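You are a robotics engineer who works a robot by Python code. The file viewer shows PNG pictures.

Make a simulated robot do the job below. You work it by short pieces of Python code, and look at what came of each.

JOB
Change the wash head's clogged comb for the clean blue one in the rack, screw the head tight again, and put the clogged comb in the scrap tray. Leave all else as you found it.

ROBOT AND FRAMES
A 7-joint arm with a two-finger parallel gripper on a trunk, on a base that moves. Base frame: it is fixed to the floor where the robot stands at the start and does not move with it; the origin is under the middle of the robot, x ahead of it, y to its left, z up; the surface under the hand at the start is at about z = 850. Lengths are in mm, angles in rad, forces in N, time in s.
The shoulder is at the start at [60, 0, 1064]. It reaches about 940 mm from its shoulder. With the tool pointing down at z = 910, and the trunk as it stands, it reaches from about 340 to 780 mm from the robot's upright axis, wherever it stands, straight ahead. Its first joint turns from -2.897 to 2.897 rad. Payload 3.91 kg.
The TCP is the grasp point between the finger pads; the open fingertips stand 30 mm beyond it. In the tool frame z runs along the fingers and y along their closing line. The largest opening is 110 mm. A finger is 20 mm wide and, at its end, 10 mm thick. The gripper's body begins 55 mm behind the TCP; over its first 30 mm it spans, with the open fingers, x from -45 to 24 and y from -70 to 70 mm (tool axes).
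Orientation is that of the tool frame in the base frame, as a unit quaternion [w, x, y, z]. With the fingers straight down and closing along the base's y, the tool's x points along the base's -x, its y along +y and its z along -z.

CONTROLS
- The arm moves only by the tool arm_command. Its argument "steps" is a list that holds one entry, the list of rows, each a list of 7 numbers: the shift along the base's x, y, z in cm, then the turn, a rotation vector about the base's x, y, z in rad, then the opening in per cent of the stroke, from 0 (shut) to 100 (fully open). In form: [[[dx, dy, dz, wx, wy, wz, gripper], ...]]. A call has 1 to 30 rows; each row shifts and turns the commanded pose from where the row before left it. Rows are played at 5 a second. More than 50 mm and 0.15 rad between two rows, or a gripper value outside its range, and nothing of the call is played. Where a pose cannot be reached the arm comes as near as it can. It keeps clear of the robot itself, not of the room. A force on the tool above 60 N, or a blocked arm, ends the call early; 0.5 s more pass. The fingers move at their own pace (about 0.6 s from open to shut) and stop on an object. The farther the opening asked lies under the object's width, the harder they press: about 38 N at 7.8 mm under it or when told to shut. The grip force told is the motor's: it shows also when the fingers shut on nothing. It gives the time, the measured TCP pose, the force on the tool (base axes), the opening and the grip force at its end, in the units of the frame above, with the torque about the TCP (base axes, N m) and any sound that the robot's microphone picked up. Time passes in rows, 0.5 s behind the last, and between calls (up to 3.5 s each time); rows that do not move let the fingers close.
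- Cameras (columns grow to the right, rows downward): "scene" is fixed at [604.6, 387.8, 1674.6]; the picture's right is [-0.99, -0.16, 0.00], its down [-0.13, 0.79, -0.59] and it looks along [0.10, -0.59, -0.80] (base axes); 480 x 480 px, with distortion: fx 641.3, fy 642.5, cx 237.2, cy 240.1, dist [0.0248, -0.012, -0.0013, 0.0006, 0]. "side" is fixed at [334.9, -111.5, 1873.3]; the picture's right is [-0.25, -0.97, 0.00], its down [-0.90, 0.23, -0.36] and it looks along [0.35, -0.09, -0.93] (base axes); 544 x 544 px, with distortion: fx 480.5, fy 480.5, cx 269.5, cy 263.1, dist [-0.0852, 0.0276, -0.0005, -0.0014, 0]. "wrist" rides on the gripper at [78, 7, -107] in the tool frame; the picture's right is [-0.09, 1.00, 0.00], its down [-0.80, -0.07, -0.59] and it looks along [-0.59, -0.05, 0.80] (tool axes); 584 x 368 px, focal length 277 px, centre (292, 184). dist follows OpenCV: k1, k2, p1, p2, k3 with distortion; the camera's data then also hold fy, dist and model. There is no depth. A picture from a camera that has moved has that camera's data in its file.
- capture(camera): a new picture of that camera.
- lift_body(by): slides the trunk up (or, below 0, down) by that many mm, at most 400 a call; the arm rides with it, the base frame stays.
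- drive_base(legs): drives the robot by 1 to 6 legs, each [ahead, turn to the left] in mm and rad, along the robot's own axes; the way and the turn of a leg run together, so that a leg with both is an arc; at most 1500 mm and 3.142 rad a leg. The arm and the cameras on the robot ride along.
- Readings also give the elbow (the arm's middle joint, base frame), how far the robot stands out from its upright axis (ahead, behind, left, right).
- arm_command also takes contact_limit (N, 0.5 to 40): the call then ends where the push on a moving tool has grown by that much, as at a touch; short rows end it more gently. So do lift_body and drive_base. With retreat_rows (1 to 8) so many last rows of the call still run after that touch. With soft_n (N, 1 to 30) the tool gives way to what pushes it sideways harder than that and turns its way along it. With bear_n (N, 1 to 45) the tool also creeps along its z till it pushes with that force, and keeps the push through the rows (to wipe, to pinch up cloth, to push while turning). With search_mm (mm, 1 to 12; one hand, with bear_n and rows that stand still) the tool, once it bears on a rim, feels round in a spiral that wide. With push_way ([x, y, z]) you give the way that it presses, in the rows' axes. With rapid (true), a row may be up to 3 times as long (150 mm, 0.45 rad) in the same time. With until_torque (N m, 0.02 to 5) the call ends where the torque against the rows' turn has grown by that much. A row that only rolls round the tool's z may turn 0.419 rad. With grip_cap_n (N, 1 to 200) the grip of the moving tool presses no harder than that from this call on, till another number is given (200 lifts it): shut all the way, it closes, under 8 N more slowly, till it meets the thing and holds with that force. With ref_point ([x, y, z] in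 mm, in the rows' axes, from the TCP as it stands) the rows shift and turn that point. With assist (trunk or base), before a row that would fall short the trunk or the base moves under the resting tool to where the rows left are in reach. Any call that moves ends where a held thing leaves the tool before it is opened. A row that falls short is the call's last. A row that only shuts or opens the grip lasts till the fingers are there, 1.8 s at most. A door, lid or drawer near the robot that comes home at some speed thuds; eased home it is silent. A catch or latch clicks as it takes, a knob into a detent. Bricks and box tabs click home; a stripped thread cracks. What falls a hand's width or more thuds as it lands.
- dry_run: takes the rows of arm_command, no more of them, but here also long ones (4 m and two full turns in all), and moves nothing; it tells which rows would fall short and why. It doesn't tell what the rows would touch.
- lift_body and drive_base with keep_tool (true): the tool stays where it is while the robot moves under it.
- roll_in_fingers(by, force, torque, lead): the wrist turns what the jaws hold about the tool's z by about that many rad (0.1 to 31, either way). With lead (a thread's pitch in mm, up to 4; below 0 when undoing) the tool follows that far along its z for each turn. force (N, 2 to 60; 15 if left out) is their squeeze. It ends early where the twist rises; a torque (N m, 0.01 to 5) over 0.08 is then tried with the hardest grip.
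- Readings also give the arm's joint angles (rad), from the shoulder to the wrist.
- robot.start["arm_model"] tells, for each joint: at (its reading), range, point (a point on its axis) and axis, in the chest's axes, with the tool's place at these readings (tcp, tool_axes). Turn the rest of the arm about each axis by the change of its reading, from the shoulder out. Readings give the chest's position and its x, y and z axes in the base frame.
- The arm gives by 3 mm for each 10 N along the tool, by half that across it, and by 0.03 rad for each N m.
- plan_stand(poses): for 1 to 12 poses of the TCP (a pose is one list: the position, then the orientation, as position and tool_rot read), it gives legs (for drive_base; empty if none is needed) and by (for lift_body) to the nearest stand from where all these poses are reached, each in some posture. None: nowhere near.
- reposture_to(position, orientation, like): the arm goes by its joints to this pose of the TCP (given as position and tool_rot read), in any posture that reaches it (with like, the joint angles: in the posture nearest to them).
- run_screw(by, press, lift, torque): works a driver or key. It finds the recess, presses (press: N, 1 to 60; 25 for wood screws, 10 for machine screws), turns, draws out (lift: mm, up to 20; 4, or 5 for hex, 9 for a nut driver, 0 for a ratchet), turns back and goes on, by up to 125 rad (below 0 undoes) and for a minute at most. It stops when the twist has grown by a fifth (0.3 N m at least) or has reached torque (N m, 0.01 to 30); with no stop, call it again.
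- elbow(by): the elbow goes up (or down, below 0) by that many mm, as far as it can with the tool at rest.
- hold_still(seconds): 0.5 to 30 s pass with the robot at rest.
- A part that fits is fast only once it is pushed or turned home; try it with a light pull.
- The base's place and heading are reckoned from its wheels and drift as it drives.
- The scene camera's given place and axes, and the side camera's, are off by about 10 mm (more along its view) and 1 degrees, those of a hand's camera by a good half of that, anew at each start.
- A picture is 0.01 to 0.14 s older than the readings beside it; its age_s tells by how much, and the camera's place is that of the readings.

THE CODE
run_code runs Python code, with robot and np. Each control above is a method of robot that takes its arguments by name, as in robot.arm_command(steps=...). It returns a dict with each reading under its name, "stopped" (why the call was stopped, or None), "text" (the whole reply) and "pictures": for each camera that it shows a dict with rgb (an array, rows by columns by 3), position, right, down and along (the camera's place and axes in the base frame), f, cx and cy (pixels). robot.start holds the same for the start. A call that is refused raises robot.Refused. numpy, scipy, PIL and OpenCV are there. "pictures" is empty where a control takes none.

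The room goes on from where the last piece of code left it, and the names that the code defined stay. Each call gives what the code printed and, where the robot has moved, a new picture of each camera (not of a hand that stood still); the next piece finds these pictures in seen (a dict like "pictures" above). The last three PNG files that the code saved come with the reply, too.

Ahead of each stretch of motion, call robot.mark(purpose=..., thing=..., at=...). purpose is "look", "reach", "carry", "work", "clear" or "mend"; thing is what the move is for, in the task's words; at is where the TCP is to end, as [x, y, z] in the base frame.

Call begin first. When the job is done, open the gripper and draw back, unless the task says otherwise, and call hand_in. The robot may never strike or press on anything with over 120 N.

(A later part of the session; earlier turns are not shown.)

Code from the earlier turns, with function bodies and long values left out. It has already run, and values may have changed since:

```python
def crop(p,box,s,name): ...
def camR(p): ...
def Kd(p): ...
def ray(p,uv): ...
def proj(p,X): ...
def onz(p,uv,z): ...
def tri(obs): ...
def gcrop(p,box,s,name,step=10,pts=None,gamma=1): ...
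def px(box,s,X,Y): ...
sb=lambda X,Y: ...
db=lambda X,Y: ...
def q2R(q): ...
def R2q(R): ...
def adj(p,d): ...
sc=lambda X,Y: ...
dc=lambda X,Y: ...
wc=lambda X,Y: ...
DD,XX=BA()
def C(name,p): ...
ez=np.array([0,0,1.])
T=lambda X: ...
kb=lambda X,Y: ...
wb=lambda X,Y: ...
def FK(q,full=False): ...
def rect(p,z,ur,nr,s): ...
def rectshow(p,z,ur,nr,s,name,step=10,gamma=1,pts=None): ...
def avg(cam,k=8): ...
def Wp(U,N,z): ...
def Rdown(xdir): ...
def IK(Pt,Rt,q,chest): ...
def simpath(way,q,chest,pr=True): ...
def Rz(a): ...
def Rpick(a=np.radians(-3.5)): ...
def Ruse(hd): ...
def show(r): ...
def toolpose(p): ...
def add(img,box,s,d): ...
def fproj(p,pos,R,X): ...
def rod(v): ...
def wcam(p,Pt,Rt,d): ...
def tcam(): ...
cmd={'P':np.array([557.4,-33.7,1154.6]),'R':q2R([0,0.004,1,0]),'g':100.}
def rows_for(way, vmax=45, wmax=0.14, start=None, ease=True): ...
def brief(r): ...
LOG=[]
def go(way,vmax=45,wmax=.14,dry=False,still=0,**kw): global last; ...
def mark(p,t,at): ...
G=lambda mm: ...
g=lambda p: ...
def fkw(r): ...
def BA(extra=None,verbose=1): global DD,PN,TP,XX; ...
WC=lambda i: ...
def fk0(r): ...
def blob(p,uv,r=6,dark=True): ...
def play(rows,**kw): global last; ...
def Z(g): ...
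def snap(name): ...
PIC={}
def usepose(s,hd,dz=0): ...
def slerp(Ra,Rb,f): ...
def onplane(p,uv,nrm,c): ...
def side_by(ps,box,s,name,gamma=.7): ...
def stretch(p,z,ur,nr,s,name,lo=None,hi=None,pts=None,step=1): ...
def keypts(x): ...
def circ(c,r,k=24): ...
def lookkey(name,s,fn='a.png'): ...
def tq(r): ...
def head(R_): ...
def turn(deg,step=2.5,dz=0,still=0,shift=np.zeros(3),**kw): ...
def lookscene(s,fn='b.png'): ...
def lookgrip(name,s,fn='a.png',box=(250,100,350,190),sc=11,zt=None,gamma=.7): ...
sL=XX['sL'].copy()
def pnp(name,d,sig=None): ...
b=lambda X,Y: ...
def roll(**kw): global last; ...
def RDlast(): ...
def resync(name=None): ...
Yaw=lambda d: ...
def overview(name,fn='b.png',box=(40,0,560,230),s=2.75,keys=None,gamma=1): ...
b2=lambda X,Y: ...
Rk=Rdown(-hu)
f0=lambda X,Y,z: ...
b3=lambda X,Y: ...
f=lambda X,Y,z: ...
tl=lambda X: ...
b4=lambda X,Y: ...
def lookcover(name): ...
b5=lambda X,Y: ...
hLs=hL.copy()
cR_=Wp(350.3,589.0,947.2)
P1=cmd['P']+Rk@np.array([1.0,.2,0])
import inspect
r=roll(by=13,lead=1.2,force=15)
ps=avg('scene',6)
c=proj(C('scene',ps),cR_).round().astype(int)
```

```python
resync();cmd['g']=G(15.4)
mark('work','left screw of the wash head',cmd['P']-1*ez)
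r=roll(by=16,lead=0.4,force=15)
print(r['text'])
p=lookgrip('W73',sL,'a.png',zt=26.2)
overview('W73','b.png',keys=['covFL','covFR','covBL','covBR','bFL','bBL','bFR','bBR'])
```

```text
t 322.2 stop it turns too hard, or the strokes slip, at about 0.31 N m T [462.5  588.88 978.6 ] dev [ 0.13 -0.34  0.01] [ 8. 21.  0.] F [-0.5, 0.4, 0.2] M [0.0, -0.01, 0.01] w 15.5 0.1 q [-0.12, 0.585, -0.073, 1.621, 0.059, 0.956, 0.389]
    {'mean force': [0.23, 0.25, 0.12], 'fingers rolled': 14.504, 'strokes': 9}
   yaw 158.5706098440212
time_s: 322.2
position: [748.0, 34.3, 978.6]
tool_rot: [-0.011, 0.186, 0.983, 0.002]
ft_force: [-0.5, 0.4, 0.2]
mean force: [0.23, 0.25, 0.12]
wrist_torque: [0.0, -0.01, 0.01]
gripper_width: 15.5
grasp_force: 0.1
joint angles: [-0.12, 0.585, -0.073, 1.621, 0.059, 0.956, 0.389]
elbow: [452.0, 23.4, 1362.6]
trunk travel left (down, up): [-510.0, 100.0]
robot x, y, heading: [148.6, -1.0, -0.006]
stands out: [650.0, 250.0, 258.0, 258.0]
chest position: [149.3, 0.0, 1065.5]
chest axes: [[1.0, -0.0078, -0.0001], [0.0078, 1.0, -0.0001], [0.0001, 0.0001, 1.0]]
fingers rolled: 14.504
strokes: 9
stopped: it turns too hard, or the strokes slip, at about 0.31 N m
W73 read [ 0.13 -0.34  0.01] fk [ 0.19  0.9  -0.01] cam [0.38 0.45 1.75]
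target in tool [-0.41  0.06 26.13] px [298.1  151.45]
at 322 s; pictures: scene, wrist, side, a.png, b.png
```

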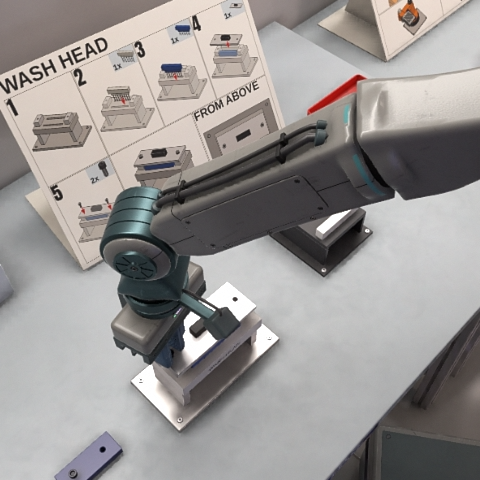

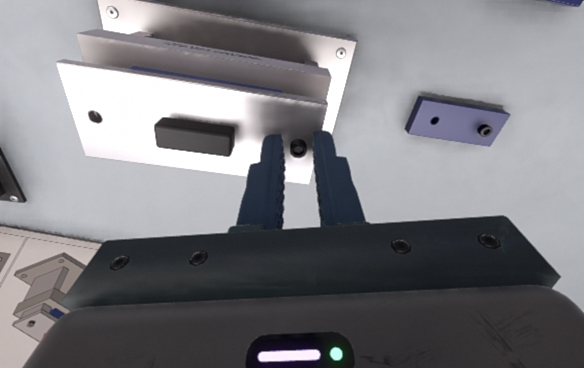

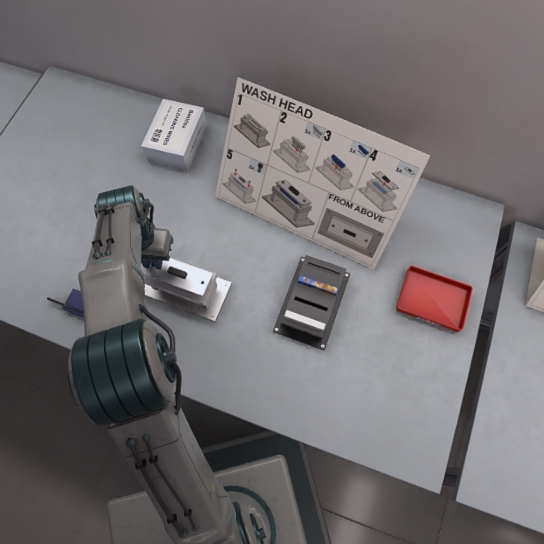

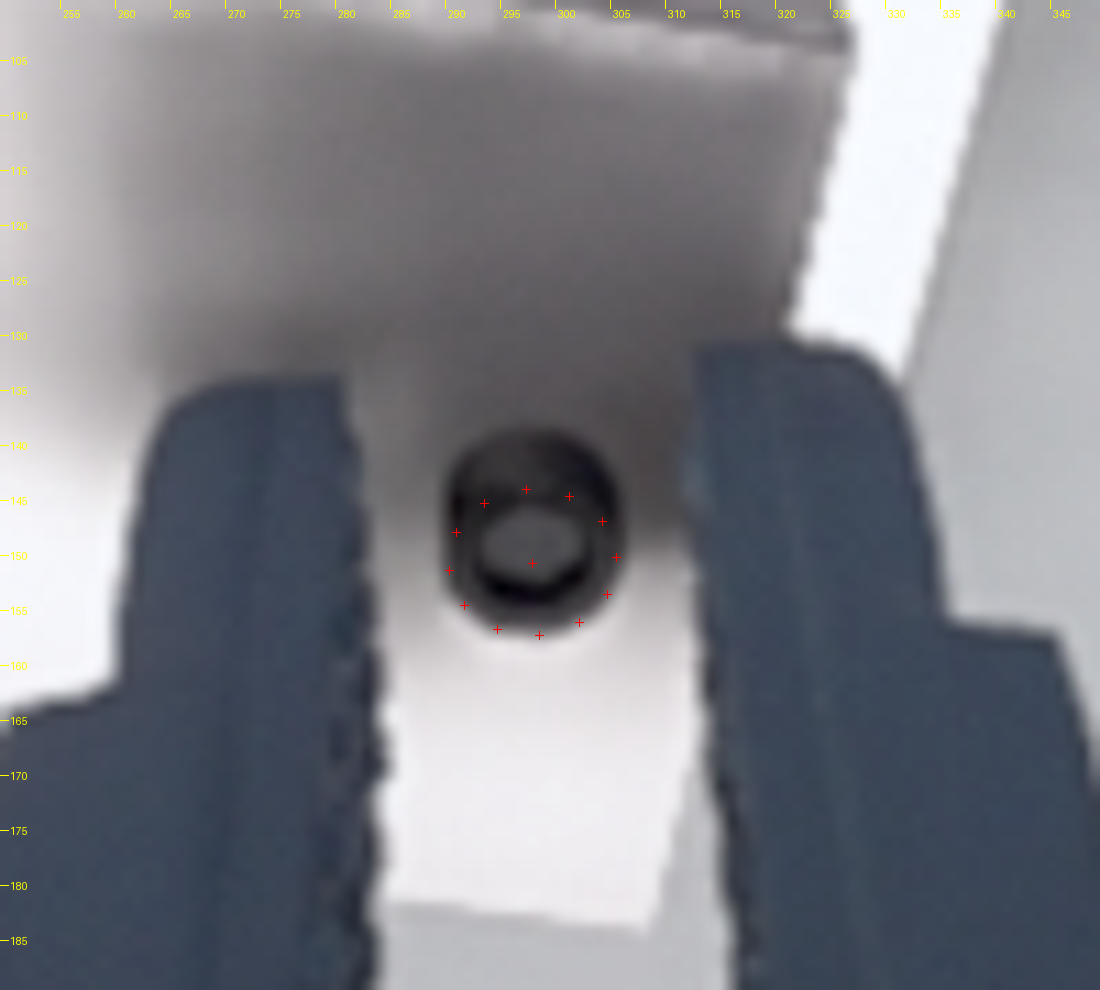

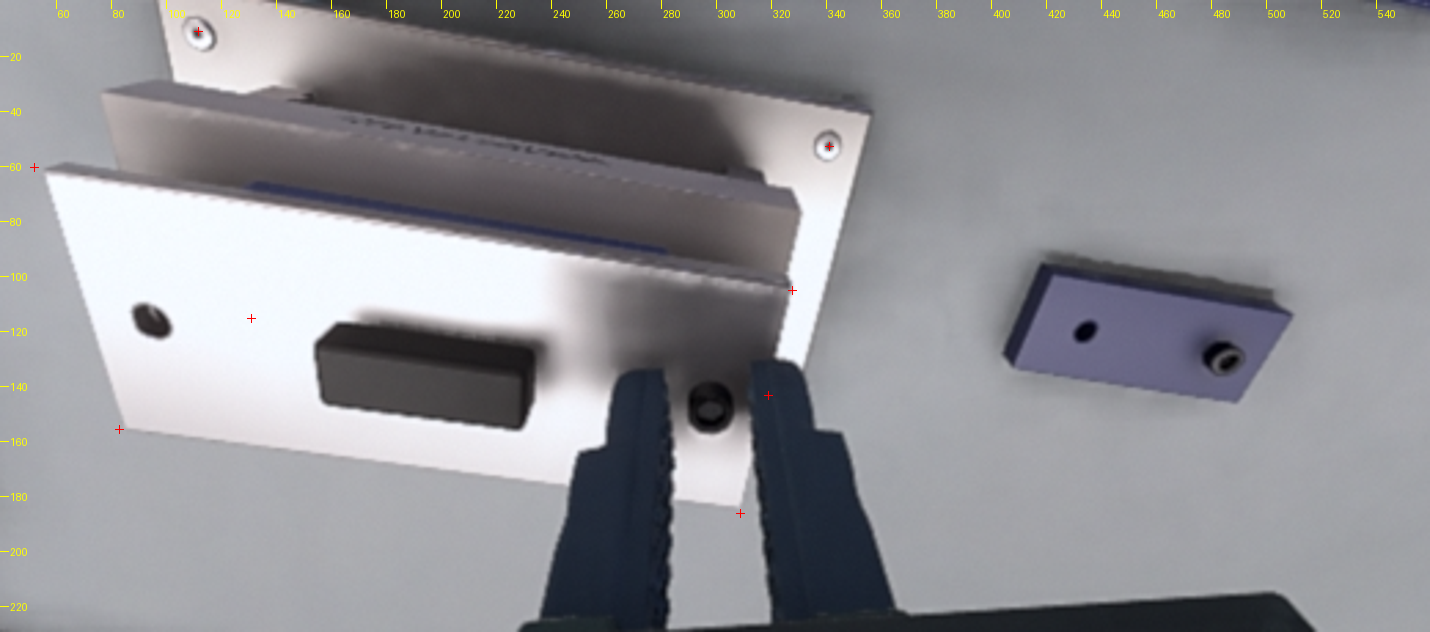

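```python
for i,(c,r) in list(enumerate(LOG))[82:96]:
    print(i,r['time_s'],'cmd',T(c['P']),round(c['g'],1),'meas',T(np.array(r['position'])),'fk',T(fk0(r)[0]),r['ft_force'],r['gripper_width'],r['joint angles'])
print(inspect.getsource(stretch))
W73a=avg('wrist',8);PIC['W73']=W73a
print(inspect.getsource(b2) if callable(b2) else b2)
b2=lambda X,Y:(40+X/2.75-.5,Y/2.75-.5)
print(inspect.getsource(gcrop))
```

```text
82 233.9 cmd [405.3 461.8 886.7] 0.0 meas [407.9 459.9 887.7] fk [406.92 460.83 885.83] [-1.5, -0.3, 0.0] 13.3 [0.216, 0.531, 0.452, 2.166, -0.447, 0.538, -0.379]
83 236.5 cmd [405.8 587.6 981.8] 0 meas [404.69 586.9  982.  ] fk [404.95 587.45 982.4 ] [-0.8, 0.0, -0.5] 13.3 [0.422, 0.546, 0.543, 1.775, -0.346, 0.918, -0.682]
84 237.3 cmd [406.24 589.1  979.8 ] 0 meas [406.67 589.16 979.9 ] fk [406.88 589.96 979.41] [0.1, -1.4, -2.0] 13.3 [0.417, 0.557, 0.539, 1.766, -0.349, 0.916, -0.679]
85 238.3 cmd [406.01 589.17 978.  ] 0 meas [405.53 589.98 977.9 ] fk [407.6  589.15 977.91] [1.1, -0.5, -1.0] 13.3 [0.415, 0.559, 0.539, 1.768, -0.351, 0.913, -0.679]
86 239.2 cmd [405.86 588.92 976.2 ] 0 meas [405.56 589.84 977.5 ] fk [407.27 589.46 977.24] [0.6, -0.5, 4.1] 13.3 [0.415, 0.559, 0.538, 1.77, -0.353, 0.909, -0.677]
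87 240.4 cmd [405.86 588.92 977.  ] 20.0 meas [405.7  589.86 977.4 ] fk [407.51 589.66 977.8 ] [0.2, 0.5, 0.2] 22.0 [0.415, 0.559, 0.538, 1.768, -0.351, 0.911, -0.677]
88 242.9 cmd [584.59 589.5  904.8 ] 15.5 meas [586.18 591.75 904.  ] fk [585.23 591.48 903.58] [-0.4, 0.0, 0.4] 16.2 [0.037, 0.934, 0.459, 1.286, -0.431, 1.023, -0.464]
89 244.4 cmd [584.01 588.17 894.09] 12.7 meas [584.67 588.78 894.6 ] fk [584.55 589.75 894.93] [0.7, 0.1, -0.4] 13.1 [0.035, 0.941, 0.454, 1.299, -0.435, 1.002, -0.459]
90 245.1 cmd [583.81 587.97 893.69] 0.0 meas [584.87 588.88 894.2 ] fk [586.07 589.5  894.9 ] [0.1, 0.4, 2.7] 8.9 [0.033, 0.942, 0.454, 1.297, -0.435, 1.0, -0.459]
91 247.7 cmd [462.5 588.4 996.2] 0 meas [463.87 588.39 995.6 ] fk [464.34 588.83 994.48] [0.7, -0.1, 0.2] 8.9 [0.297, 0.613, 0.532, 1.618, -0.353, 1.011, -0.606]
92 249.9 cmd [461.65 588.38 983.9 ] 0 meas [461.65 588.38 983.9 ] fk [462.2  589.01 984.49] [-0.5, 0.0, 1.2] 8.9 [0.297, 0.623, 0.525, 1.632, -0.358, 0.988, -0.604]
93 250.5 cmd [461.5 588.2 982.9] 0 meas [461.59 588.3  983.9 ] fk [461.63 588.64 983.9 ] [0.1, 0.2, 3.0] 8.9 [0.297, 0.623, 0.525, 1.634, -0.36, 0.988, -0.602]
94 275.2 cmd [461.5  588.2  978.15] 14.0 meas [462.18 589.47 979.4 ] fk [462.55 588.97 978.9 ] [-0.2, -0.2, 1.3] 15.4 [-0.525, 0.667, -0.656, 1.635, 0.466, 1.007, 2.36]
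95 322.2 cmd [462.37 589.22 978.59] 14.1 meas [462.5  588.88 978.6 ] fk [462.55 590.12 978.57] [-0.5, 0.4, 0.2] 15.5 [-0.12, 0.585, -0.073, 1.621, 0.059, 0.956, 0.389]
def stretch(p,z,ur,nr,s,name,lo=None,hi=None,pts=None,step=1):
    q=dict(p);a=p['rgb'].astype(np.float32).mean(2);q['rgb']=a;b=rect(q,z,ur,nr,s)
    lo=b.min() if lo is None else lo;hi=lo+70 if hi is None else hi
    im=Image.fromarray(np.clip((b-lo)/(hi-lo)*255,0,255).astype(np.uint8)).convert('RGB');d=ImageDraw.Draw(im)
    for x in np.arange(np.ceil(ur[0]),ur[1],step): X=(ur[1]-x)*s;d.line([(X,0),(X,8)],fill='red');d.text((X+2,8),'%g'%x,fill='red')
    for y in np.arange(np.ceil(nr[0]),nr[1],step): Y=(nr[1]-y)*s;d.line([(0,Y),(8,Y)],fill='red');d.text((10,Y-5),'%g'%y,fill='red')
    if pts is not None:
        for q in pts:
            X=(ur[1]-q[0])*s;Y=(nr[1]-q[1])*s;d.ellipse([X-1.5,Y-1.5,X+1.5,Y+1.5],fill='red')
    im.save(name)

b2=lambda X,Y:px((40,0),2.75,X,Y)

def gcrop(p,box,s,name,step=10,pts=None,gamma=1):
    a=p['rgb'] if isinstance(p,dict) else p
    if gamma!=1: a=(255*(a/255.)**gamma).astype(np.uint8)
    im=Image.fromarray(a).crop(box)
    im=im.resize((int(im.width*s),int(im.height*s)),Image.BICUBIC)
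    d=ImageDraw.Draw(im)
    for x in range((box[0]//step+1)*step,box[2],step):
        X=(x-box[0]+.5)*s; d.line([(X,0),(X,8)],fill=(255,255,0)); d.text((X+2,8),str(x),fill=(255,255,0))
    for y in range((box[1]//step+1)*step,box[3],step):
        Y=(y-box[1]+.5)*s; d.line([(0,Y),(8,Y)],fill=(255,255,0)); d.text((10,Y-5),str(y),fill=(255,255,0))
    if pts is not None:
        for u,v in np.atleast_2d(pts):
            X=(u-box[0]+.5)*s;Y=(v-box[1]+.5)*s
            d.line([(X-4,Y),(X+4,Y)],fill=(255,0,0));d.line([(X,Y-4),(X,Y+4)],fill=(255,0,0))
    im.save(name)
at 322 s; pictures: none, as the robot has not moved
```

```python
b2=lambda X,Y:px((40,0),2.75,X,Y)
Pt,Rt=pnp('W73',{'bFL':b2(828,146),'bFR':b2(198,34),'holeR':b2(1085,331),'hBLt':b2(1238,403),'hFLt':b2(1293,315),'covFL':b2(790,287),'covBL':b2(741,506),'covFR':b2(45,171),'covBR':b2(126,428)},sig=np.array([2,2,2,.02,.02,.02]))
print(T(Pt),Rt[:,2])
w=wcam(PIC['W73'],Pt,Rt,DD['wrist'])
print('right hole',T(onz(w,b2(152,320.5),947.2)),'2nd screw',T(onz(w,b2(1228,360),868.7)),'left top',T(onz(w,b(535,562),952.3)))
stretch(w,949.3,(454.5,470.5),(581.3,597.3),50,'a.png',hi=100)
stretch(w,952.3,(454.5,470.5),(581.3,597.3),50,'b.png',hi=80)
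```

```text
pnp [ 0.12 -0.15  1.78] [-0.29  1.54 -4.5 ] res [-0.1 -0.1  1.6  0.2  0.   0.  -0.6 -0.7 -0.1 -0.8  0.2  0.4 -0.2  1.3 -0.8 -0.6  0.   0. ]
[462.65 589.35 980.37] [-0.02  0.01 -1.  ]
right hole [350.69 588.5  947.2 ] 2nd screw [628.81 589.74 868.7 ] left top [462.78 589.67 952.3 ]
at 322 s; pictures: a.png, b.png
```

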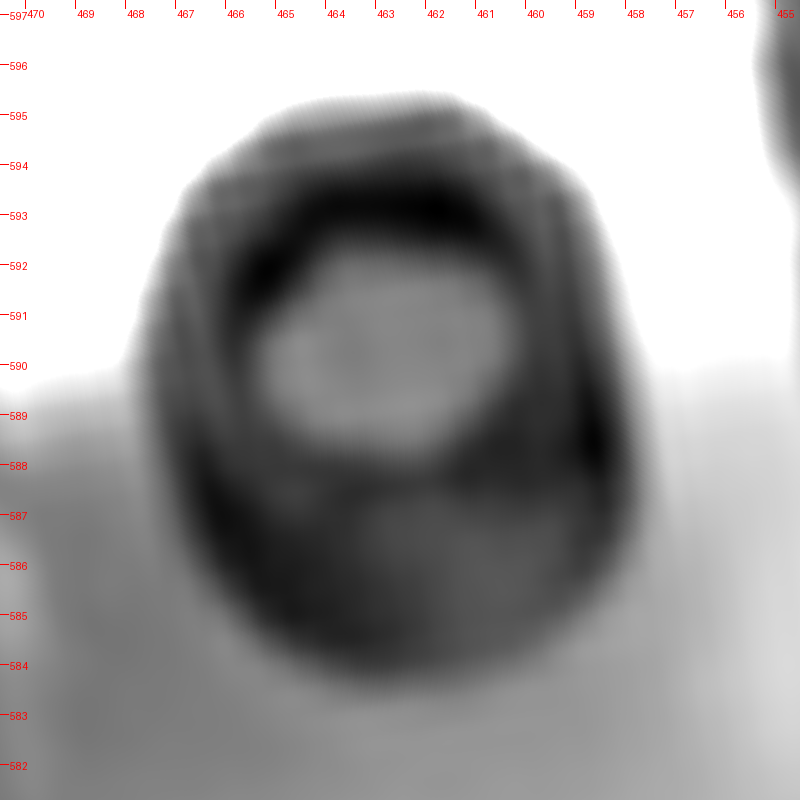

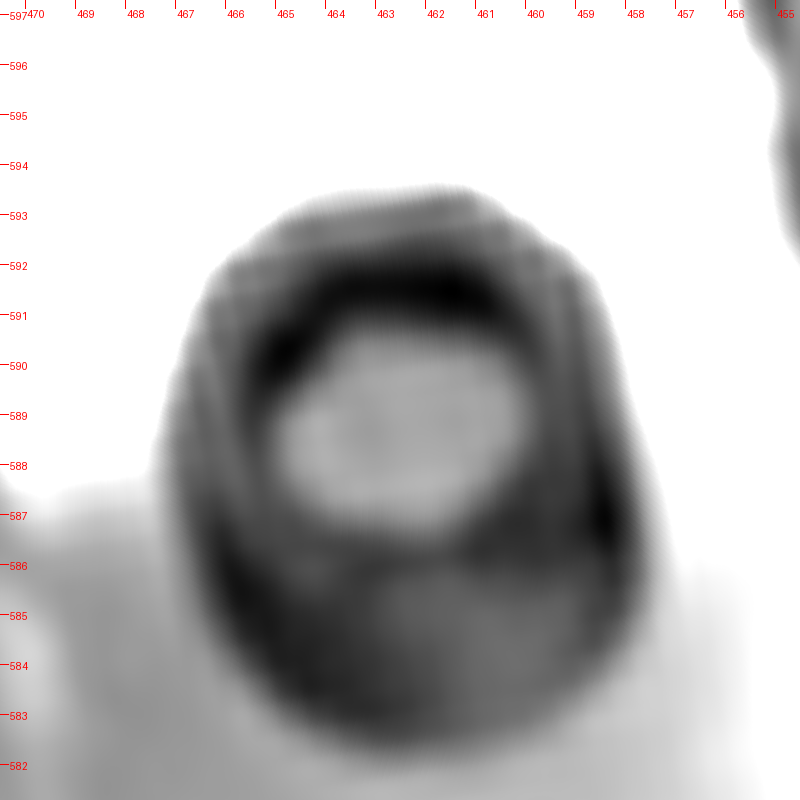

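```python
HEXL=73.5
resync();cmd['g']=G(15.5)
Pg=Wp(628.0,589.0,904.8)
mark('reach','second screw of the wash head',Pg)
t0=T(cmd['P'])
way=[(cmd['P']+14*ez,slerp(cmd['R'],Rk,.06),G(17),20),(Wp(500,589,1003),slerp(cmd['R'],Rk,.25),G(17)),(Wp(590,589,990),slerp(cmd['R'],Rk,.7),G(17)),(Wp(625,589,935),Rk,G(17)),(Pg,Rk,G(17),20)]
go(way,dry=True)
r=go(way)
p=lookgrip('W74',hLs,'a.png')
overview('W74','b.png',keys=['covFL','covBL','bFL','bBL','holeR','hBLt','hFLt','kBLt','kBRt','kFLt','kFRt'])
```

```text
13 every row is in reach
t 325.3 stop None T [628.82 590.56 905.  ] dev [0.82 1.56 0.2 ] [-1.  2. -1.] F [-0.3, 0.0, 0.0] M [0.04, 0.0, -0.01] w 15.5 0.1 q [-0.164, 0.986, 0.209, 1.096, -0.199, 1.079, -0.579]
    {"joints allow a turn about the tool's z of": [4.014, -2.793]}
W74 read [0.82 1.56 0.2 ] fk [2.07 1.95 0.5 ] cam [1.16 1.27 1.83]
target in tool [ 0.85  0.7  36.35] px [298.7  140.73]
at 325 s; pictures: scene, wrist, side, a.png, b.png
```

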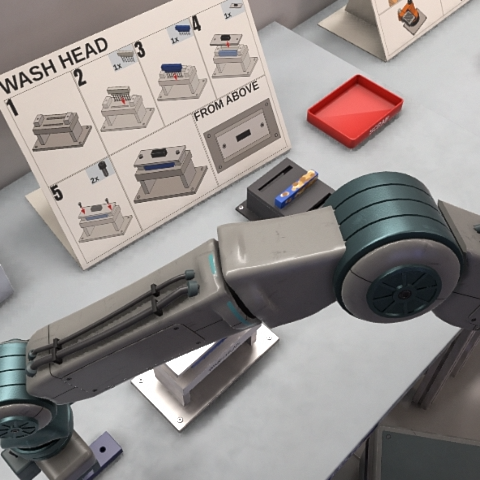

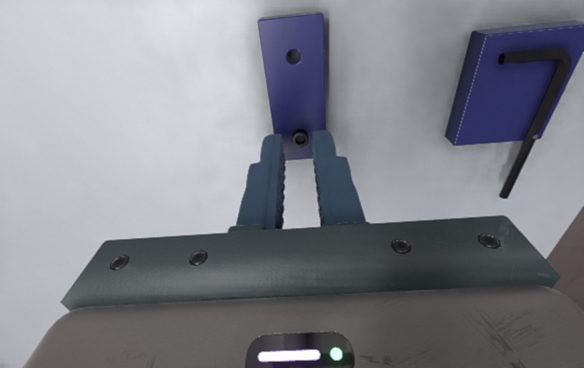

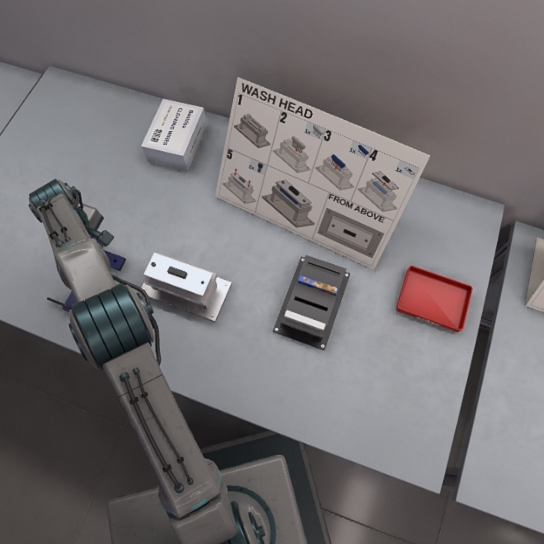

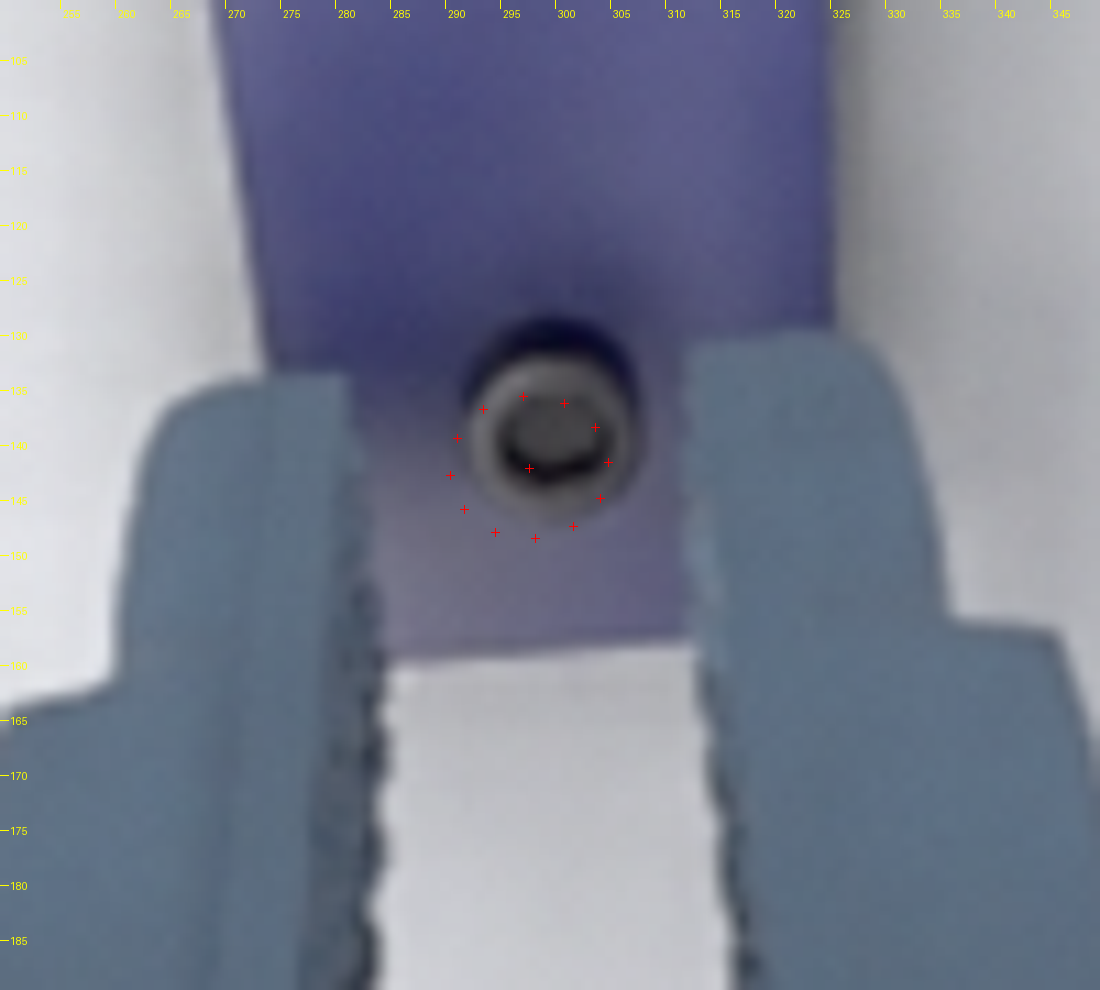

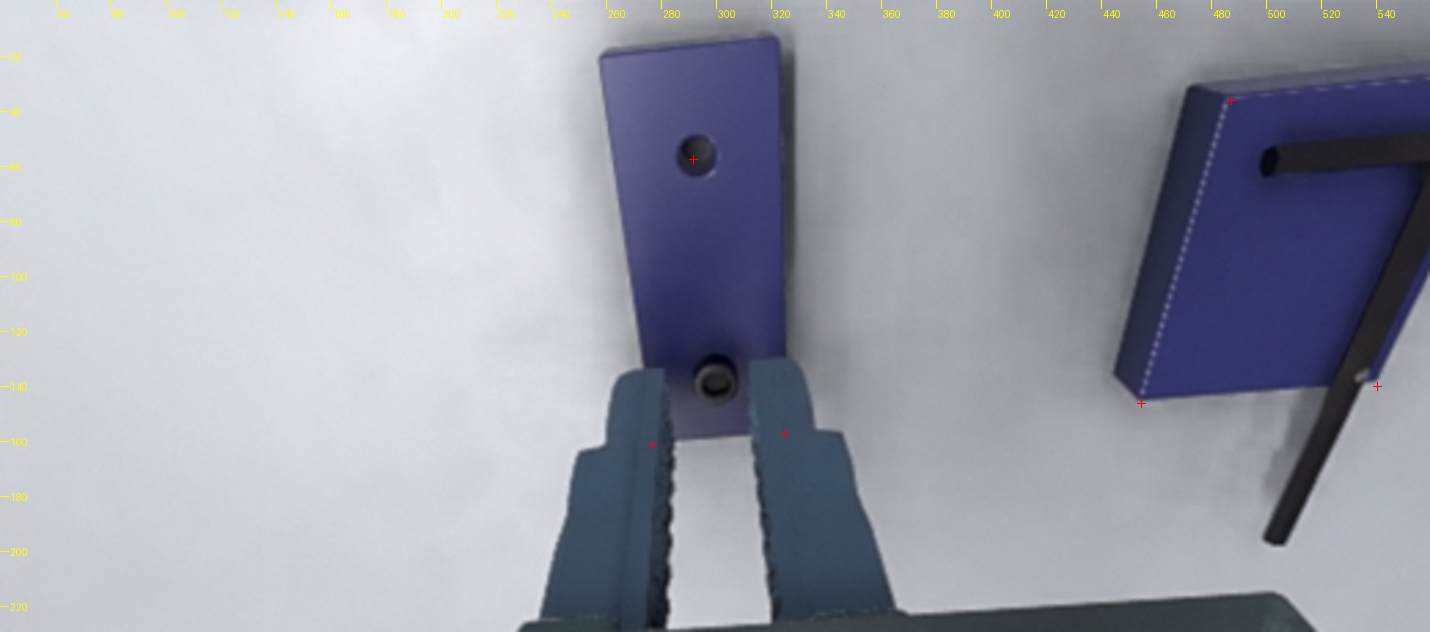

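```python
Pt,Rt=pnp('W74',{'holeR':b2(697,156),'kBRt':b2(1228,99),'kBLt':b2(1141,398),'kFLt':b2(1375,382)})
w=wcam(PIC['W74'],Pt,Rt,DD['wrist'])
s2=onz(w,b(555,440),868.7);print(T(s2),tl(s2))
d=s2-(Pt+26.0*Rt[:,2]);print('move',T(d))
d[:2]*=.85
Pg2=cmd['P']+d
mark('reach','second screw of the wash head',Pg2)
r=go([(Pg2,Rk,G(14),5)],contact_limit=6)
p=lookgrip('W75',hLs,'a.png',zt=26)
```

```text
pnp [0.04 0.62 1.88] [-0.57  0.39 -0.04] res [-0.   0.3  0.4 -0.4 -0.4  0.4 -0.1 -0.1]
[628.83 589.9  868.7 ] [ 0.55  1.46 38.33]
move [ -0.58  -1.46 -12.33]
t 326.5 stop None T [629.71 586.12 893.1 ] dev [ 2.2  -1.64  0.63] [-1.  2. -1.] F [-0.2, -0.4, 0.2] M [0.02, -0.03, -0.02] w 15.5 0.1 q [-0.166, 0.997, 0.208, 1.115, -0.201, 1.051, -0.572]
    {"joints allow a turn about the tool's z of": [4.014, -2.793]}
W75 read [ 2.2  -1.64  0.63] fk [ 2.01 -0.2  -0.5 ] cam [2.38 0.2  0.91]
target in tool [ 1.06 -3.25 23.73] px [291.97 151.78]
at 326 s; pictures: scene, wrist, side, a.png
```

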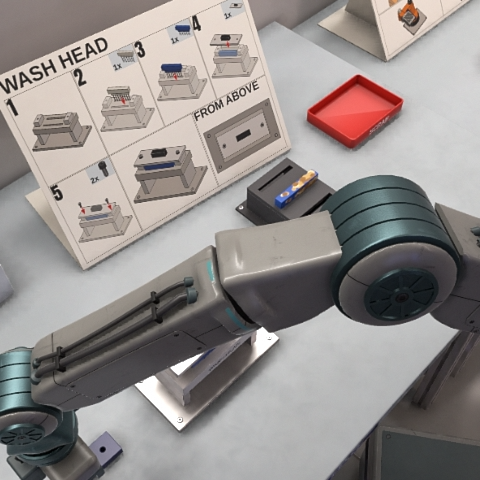

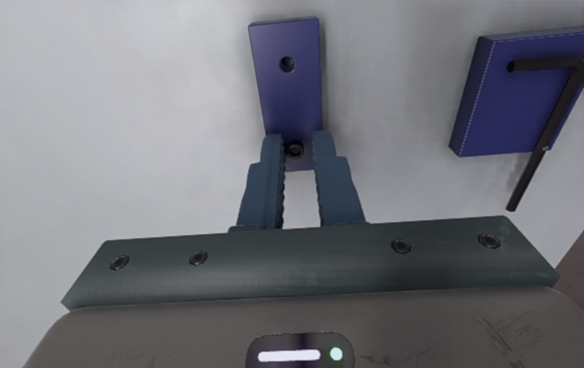

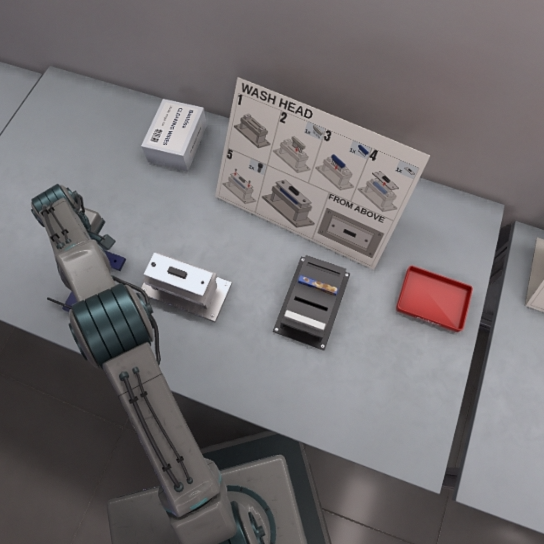

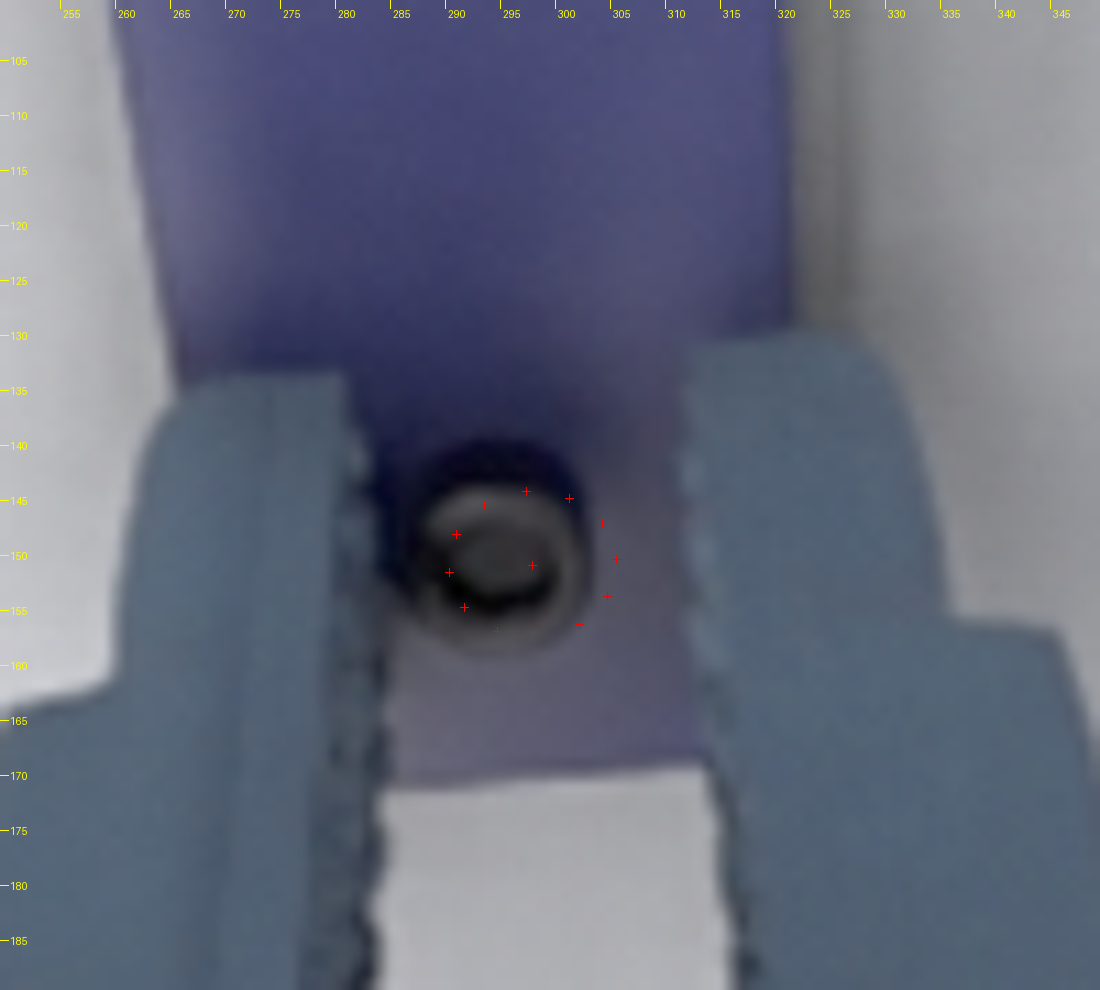

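```python
overview('W75','b.png',keys=['holeR','hBLt','hFLt','kBLt','kBRt','kFLt','kFRt'],gamma=.7)
```

```text
at 326 s; pictures: b.png
```

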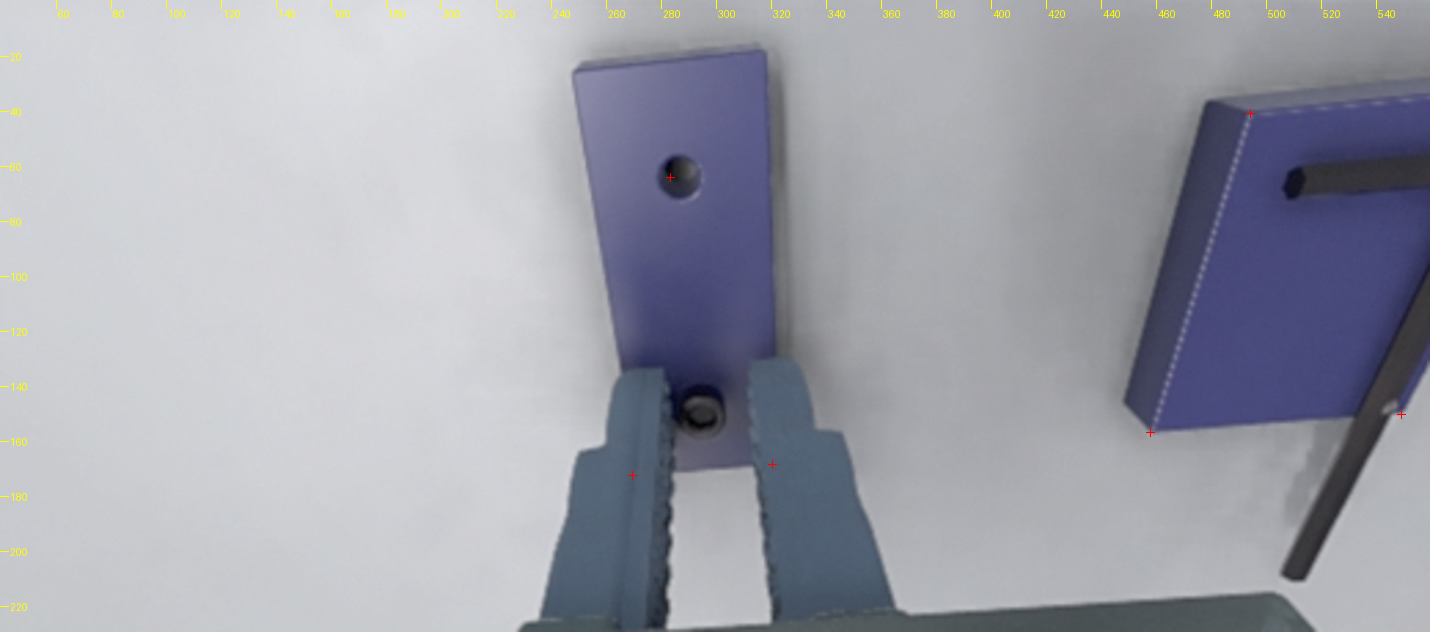

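```python
Pt,Rt=pnp('W75',{'holeR':b2(680,177),'kBRt':b2(1251,115),'kBLt':b2(1154,431),'kFLt':b2(1400,414)})
w=wcam(PIC['W75'],Pt,Rt,DD['wrist'])
s2=onz(w,b(496,570),868.7);print(T(s2),tl(s2))
d=s2-(Pt+26.0*Rt[:,2]);print('move',T(d))
d[2]=0;d*=.55
Pg3=cmd['P']+d
mark('reach','second screw of the wash head',Pg3)
r=play([[float(a) for a in np.r_[d/10,0,0,0,G(14)]],Z(0)],grip_cap_n=22)
p=lookgrip('W76',hLs,'a.png',zt=26)
```

```text
pnp [-0.57  1.41  1.65] [-0.69  1.09  1.49] res [-0.2  0.2  0.4  0.2 -0.7 -0.   0.3 -0.4]
[628.77 590.05 868.7 ] [ 0.22 -1.86 25.48]
move [-0.23  1.86  0.52]
t 327.7 stop None T [628.77 588.76 894.  ] dev [ 1.38 -0.02  1.53] [-1.  2. -1.] F [-0.4, -0.3, 0.7] M [0.0, 0.0, 0.01] w 8.7 22.0 q [-0.164, 0.995, 0.208, 1.114, -0.201, 1.054, -0.574]
    {"joints allow a turn about the tool's z of": [4.014, -2.793]}
W76 read [ 1.38 -0.02  1.53] fk [ 1.26 -0.04  1.13] cam [ 2.6  -0.68  1.99]
target in tool [ 0.13 -1.33 25.  ] px [295.56 151.82]
at 328 s; pictures: scene, wrist, side, a.png
```

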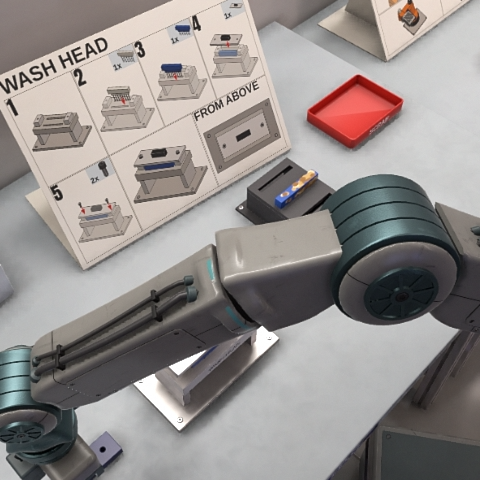

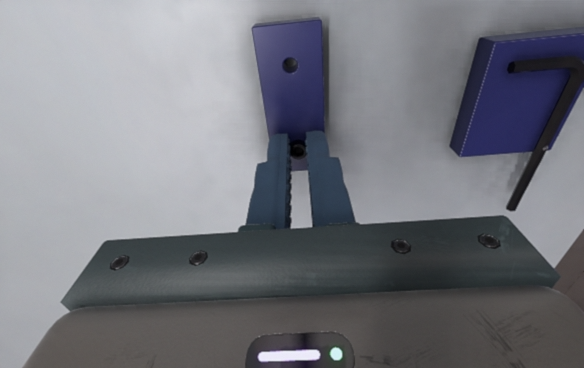

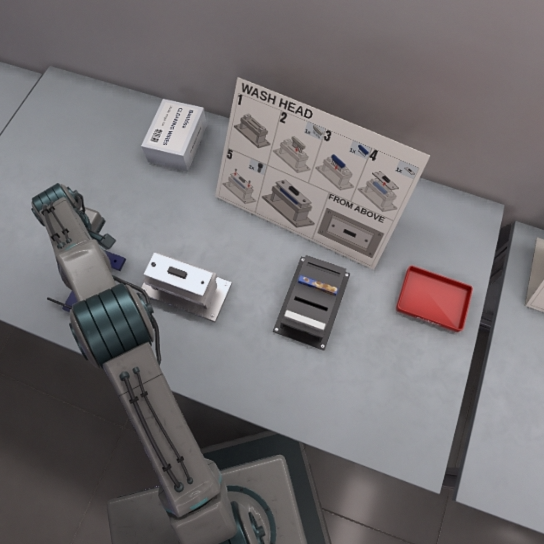

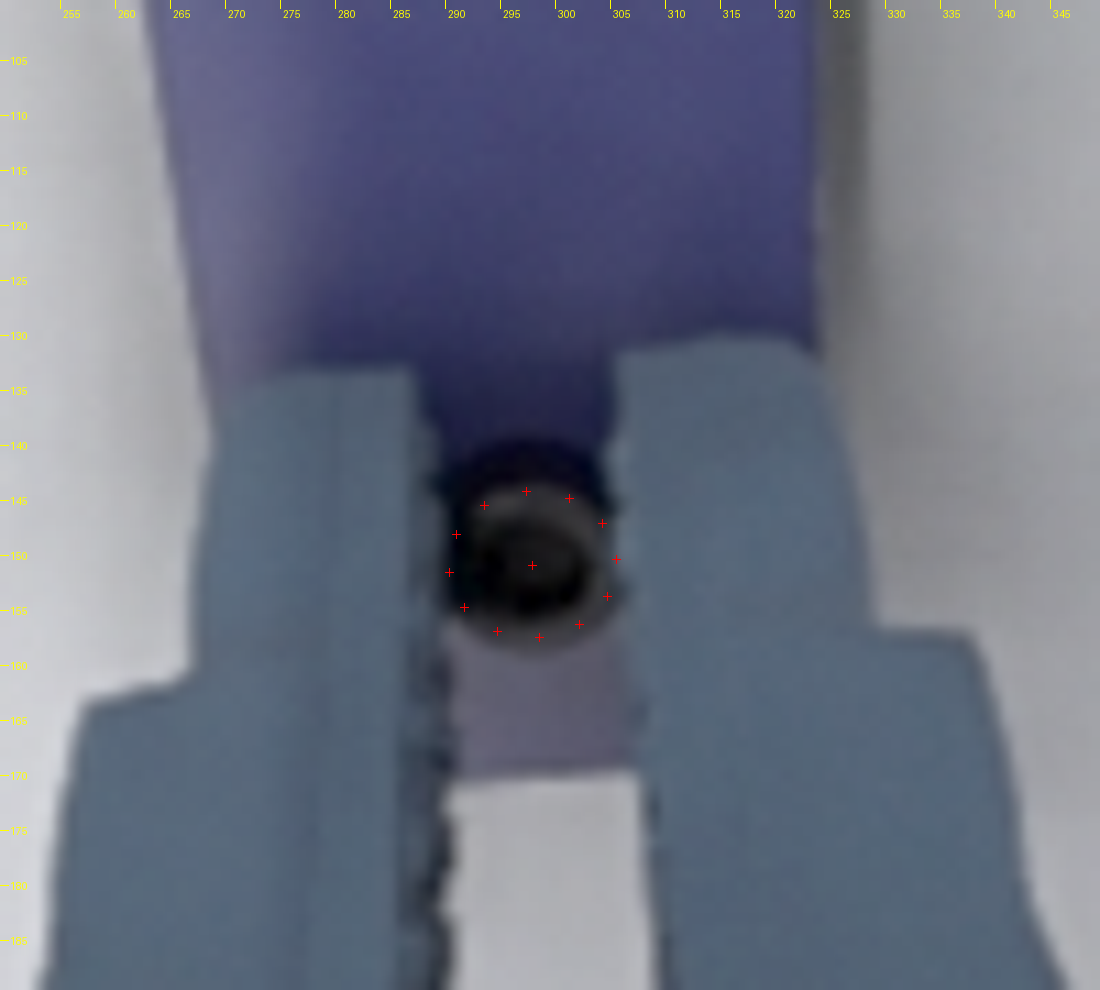

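```python
P2=Wp(350.0,588.6,996.2)
mark('carry','second screw of the wash head',P2)
way=[(cmd['P']+22*ez,Rk,0,12),(Wp(605,588.6,965),Rk,0),(Wp(540,588.6,1010),Rk,0),(Wp(480,588.6,1016),Rk,0),(Wp(372,588.6,1015),Rk,0),(Wp(353,588.6,1007),Rk,0,18),(P2,Rk,0,9)]
go(way,vmax=35,dry=True)
r=go(way,vmax=35)
p=lookgrip('W77',cR_,'a.png',zt=25.5)
overview('W77','b.png',keys=['covFR','covBR','bFR','bBR','rFL','rBL'])
```

```text
14 every row is in reach
t 331.0 stop None T [351.92 588.19 996.9 ] dev [ 1.92 -0.41  0.7 ] [-1.  2. -1.] F [-0.7, -0.9, -0.9] M [-0.01, 0.03, -0.01] w 8.7 22.6 q [0.276, 0.419, 0.211, 1.859, -0.113, 0.876, -0.963]
    {"joints allow a turn about the tool's z of": [4.887, -2.793]}
W77 read [ 1.92 -0.41  0.7 ] fk [ 1.96  0.5  -0.4 ] cam [ 2.68 -0.89  2.16]
target in tool [ 1.55 -0.4  49.15] px [296.44 130.16]
at 331 s; pictures: scene, wrist, side, a.png, b.png
```

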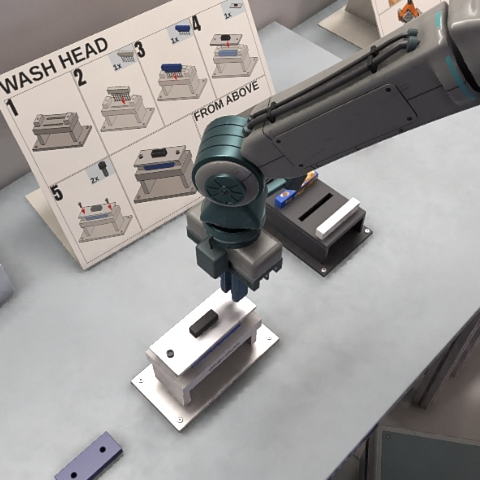

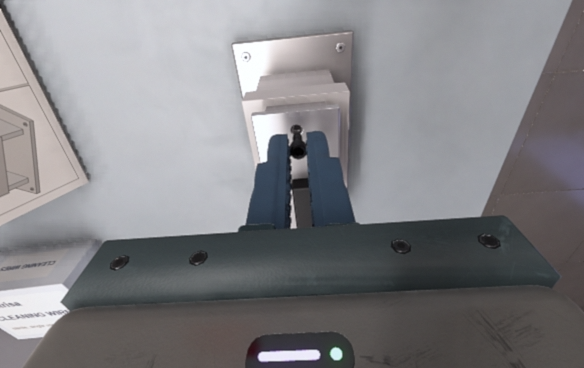

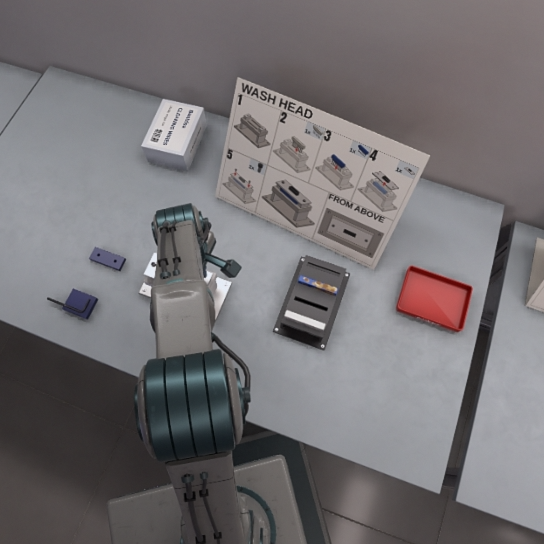

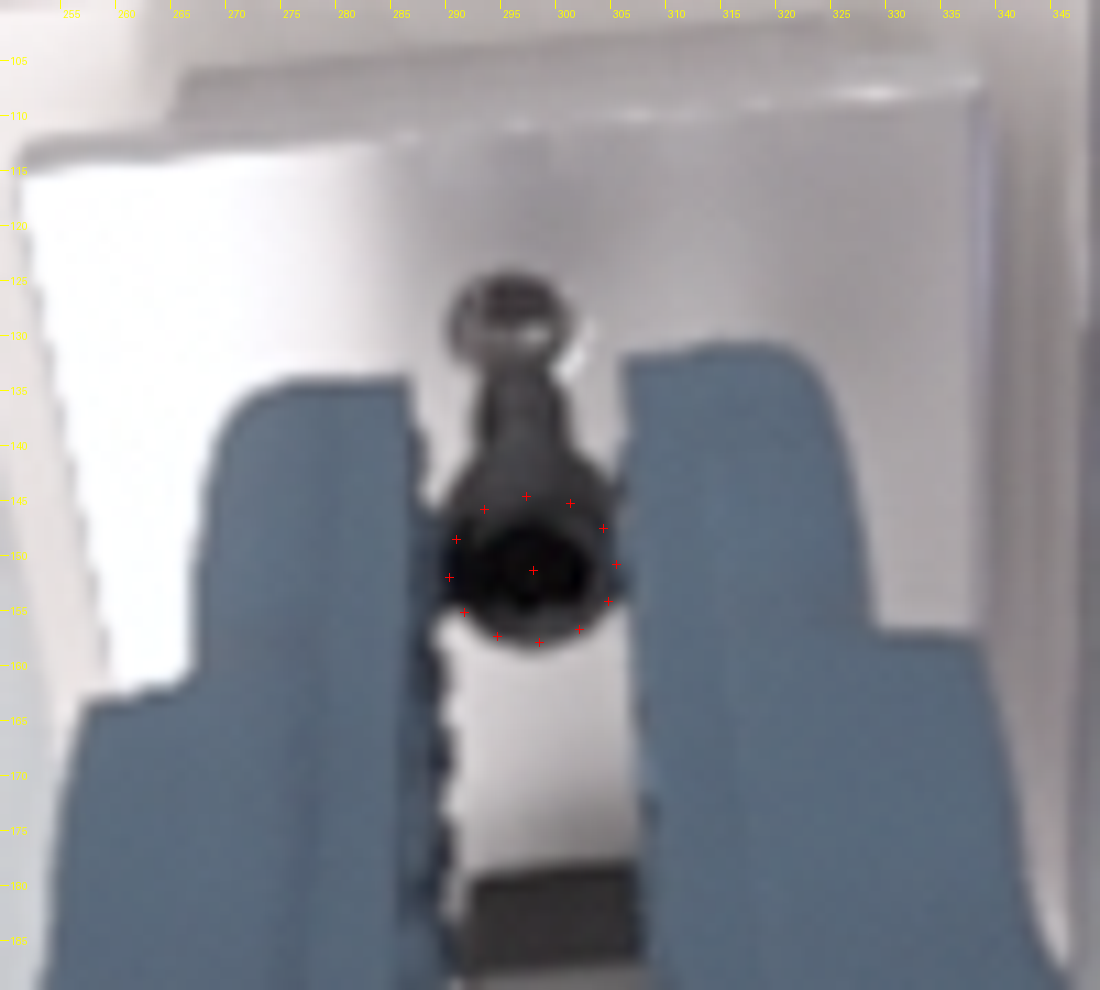

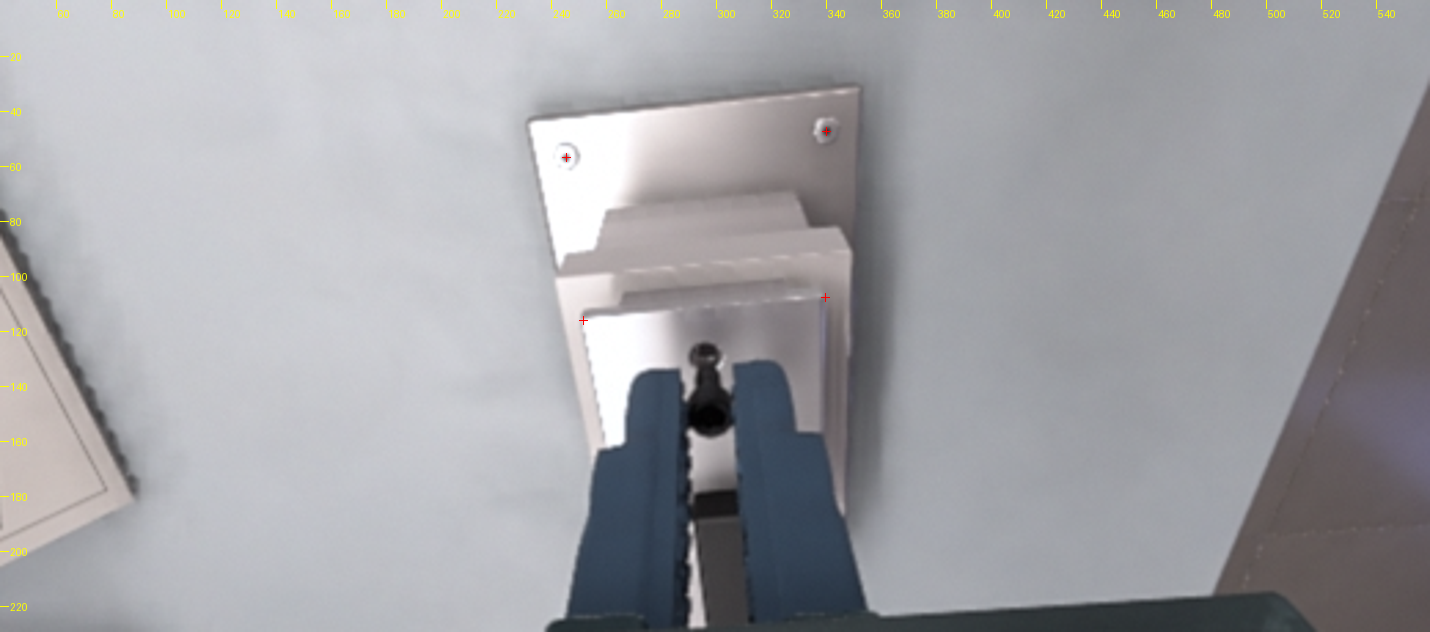

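```python
Pt,Rt=pnp('W77',{'bFR':b2(826,131),'bBR':b2(567,156.5),'covBR':b(20,178),'covFR':b(975,88),tuple(cR_):b(511,325)})
w=wcam(PIC['W77'],Pt,Rt,DD['wrist'])
h=onz(w,b(511,325),947.2);print(T(Pt),T(h),tl(h),tl(XX['tR']))
tc=tcam()
print('head top',onz(tc,b(531,567),25.5),'tip far edge',onz(tc,b(520,356),44.4))
gcrop(PIC['W77'],(280,115,315,165),22,'a.png',5,pts=proj(tc,list(circ([0.3,-0.2,44.4],2.5,12))+list(circ(tl(XX['tR']),2.7,12))+list(circ(tl(h),3.4,12))),gamma=.6)
lookscene(cR_,'c.png')
```

```text
pnp [-0.2  -0.53  1.47] [-1.09 -1.75  0.37] res [-0.3 -0.  -0.3  0.1  0.1 -0.2  0.6 -0.2 -0.2  0.4]
[351.74 588.12 997.82] [350.02 588.86 947.2 ] [ 1.63 -0.68 50.63] [ 1.34 -0.81 55.83]
head top [ 0.22 -0.09 25.5 ] tip far edge [ 2.69 -0.17 44.4 ]
at 331 s; pictures: a.png, c.png
```

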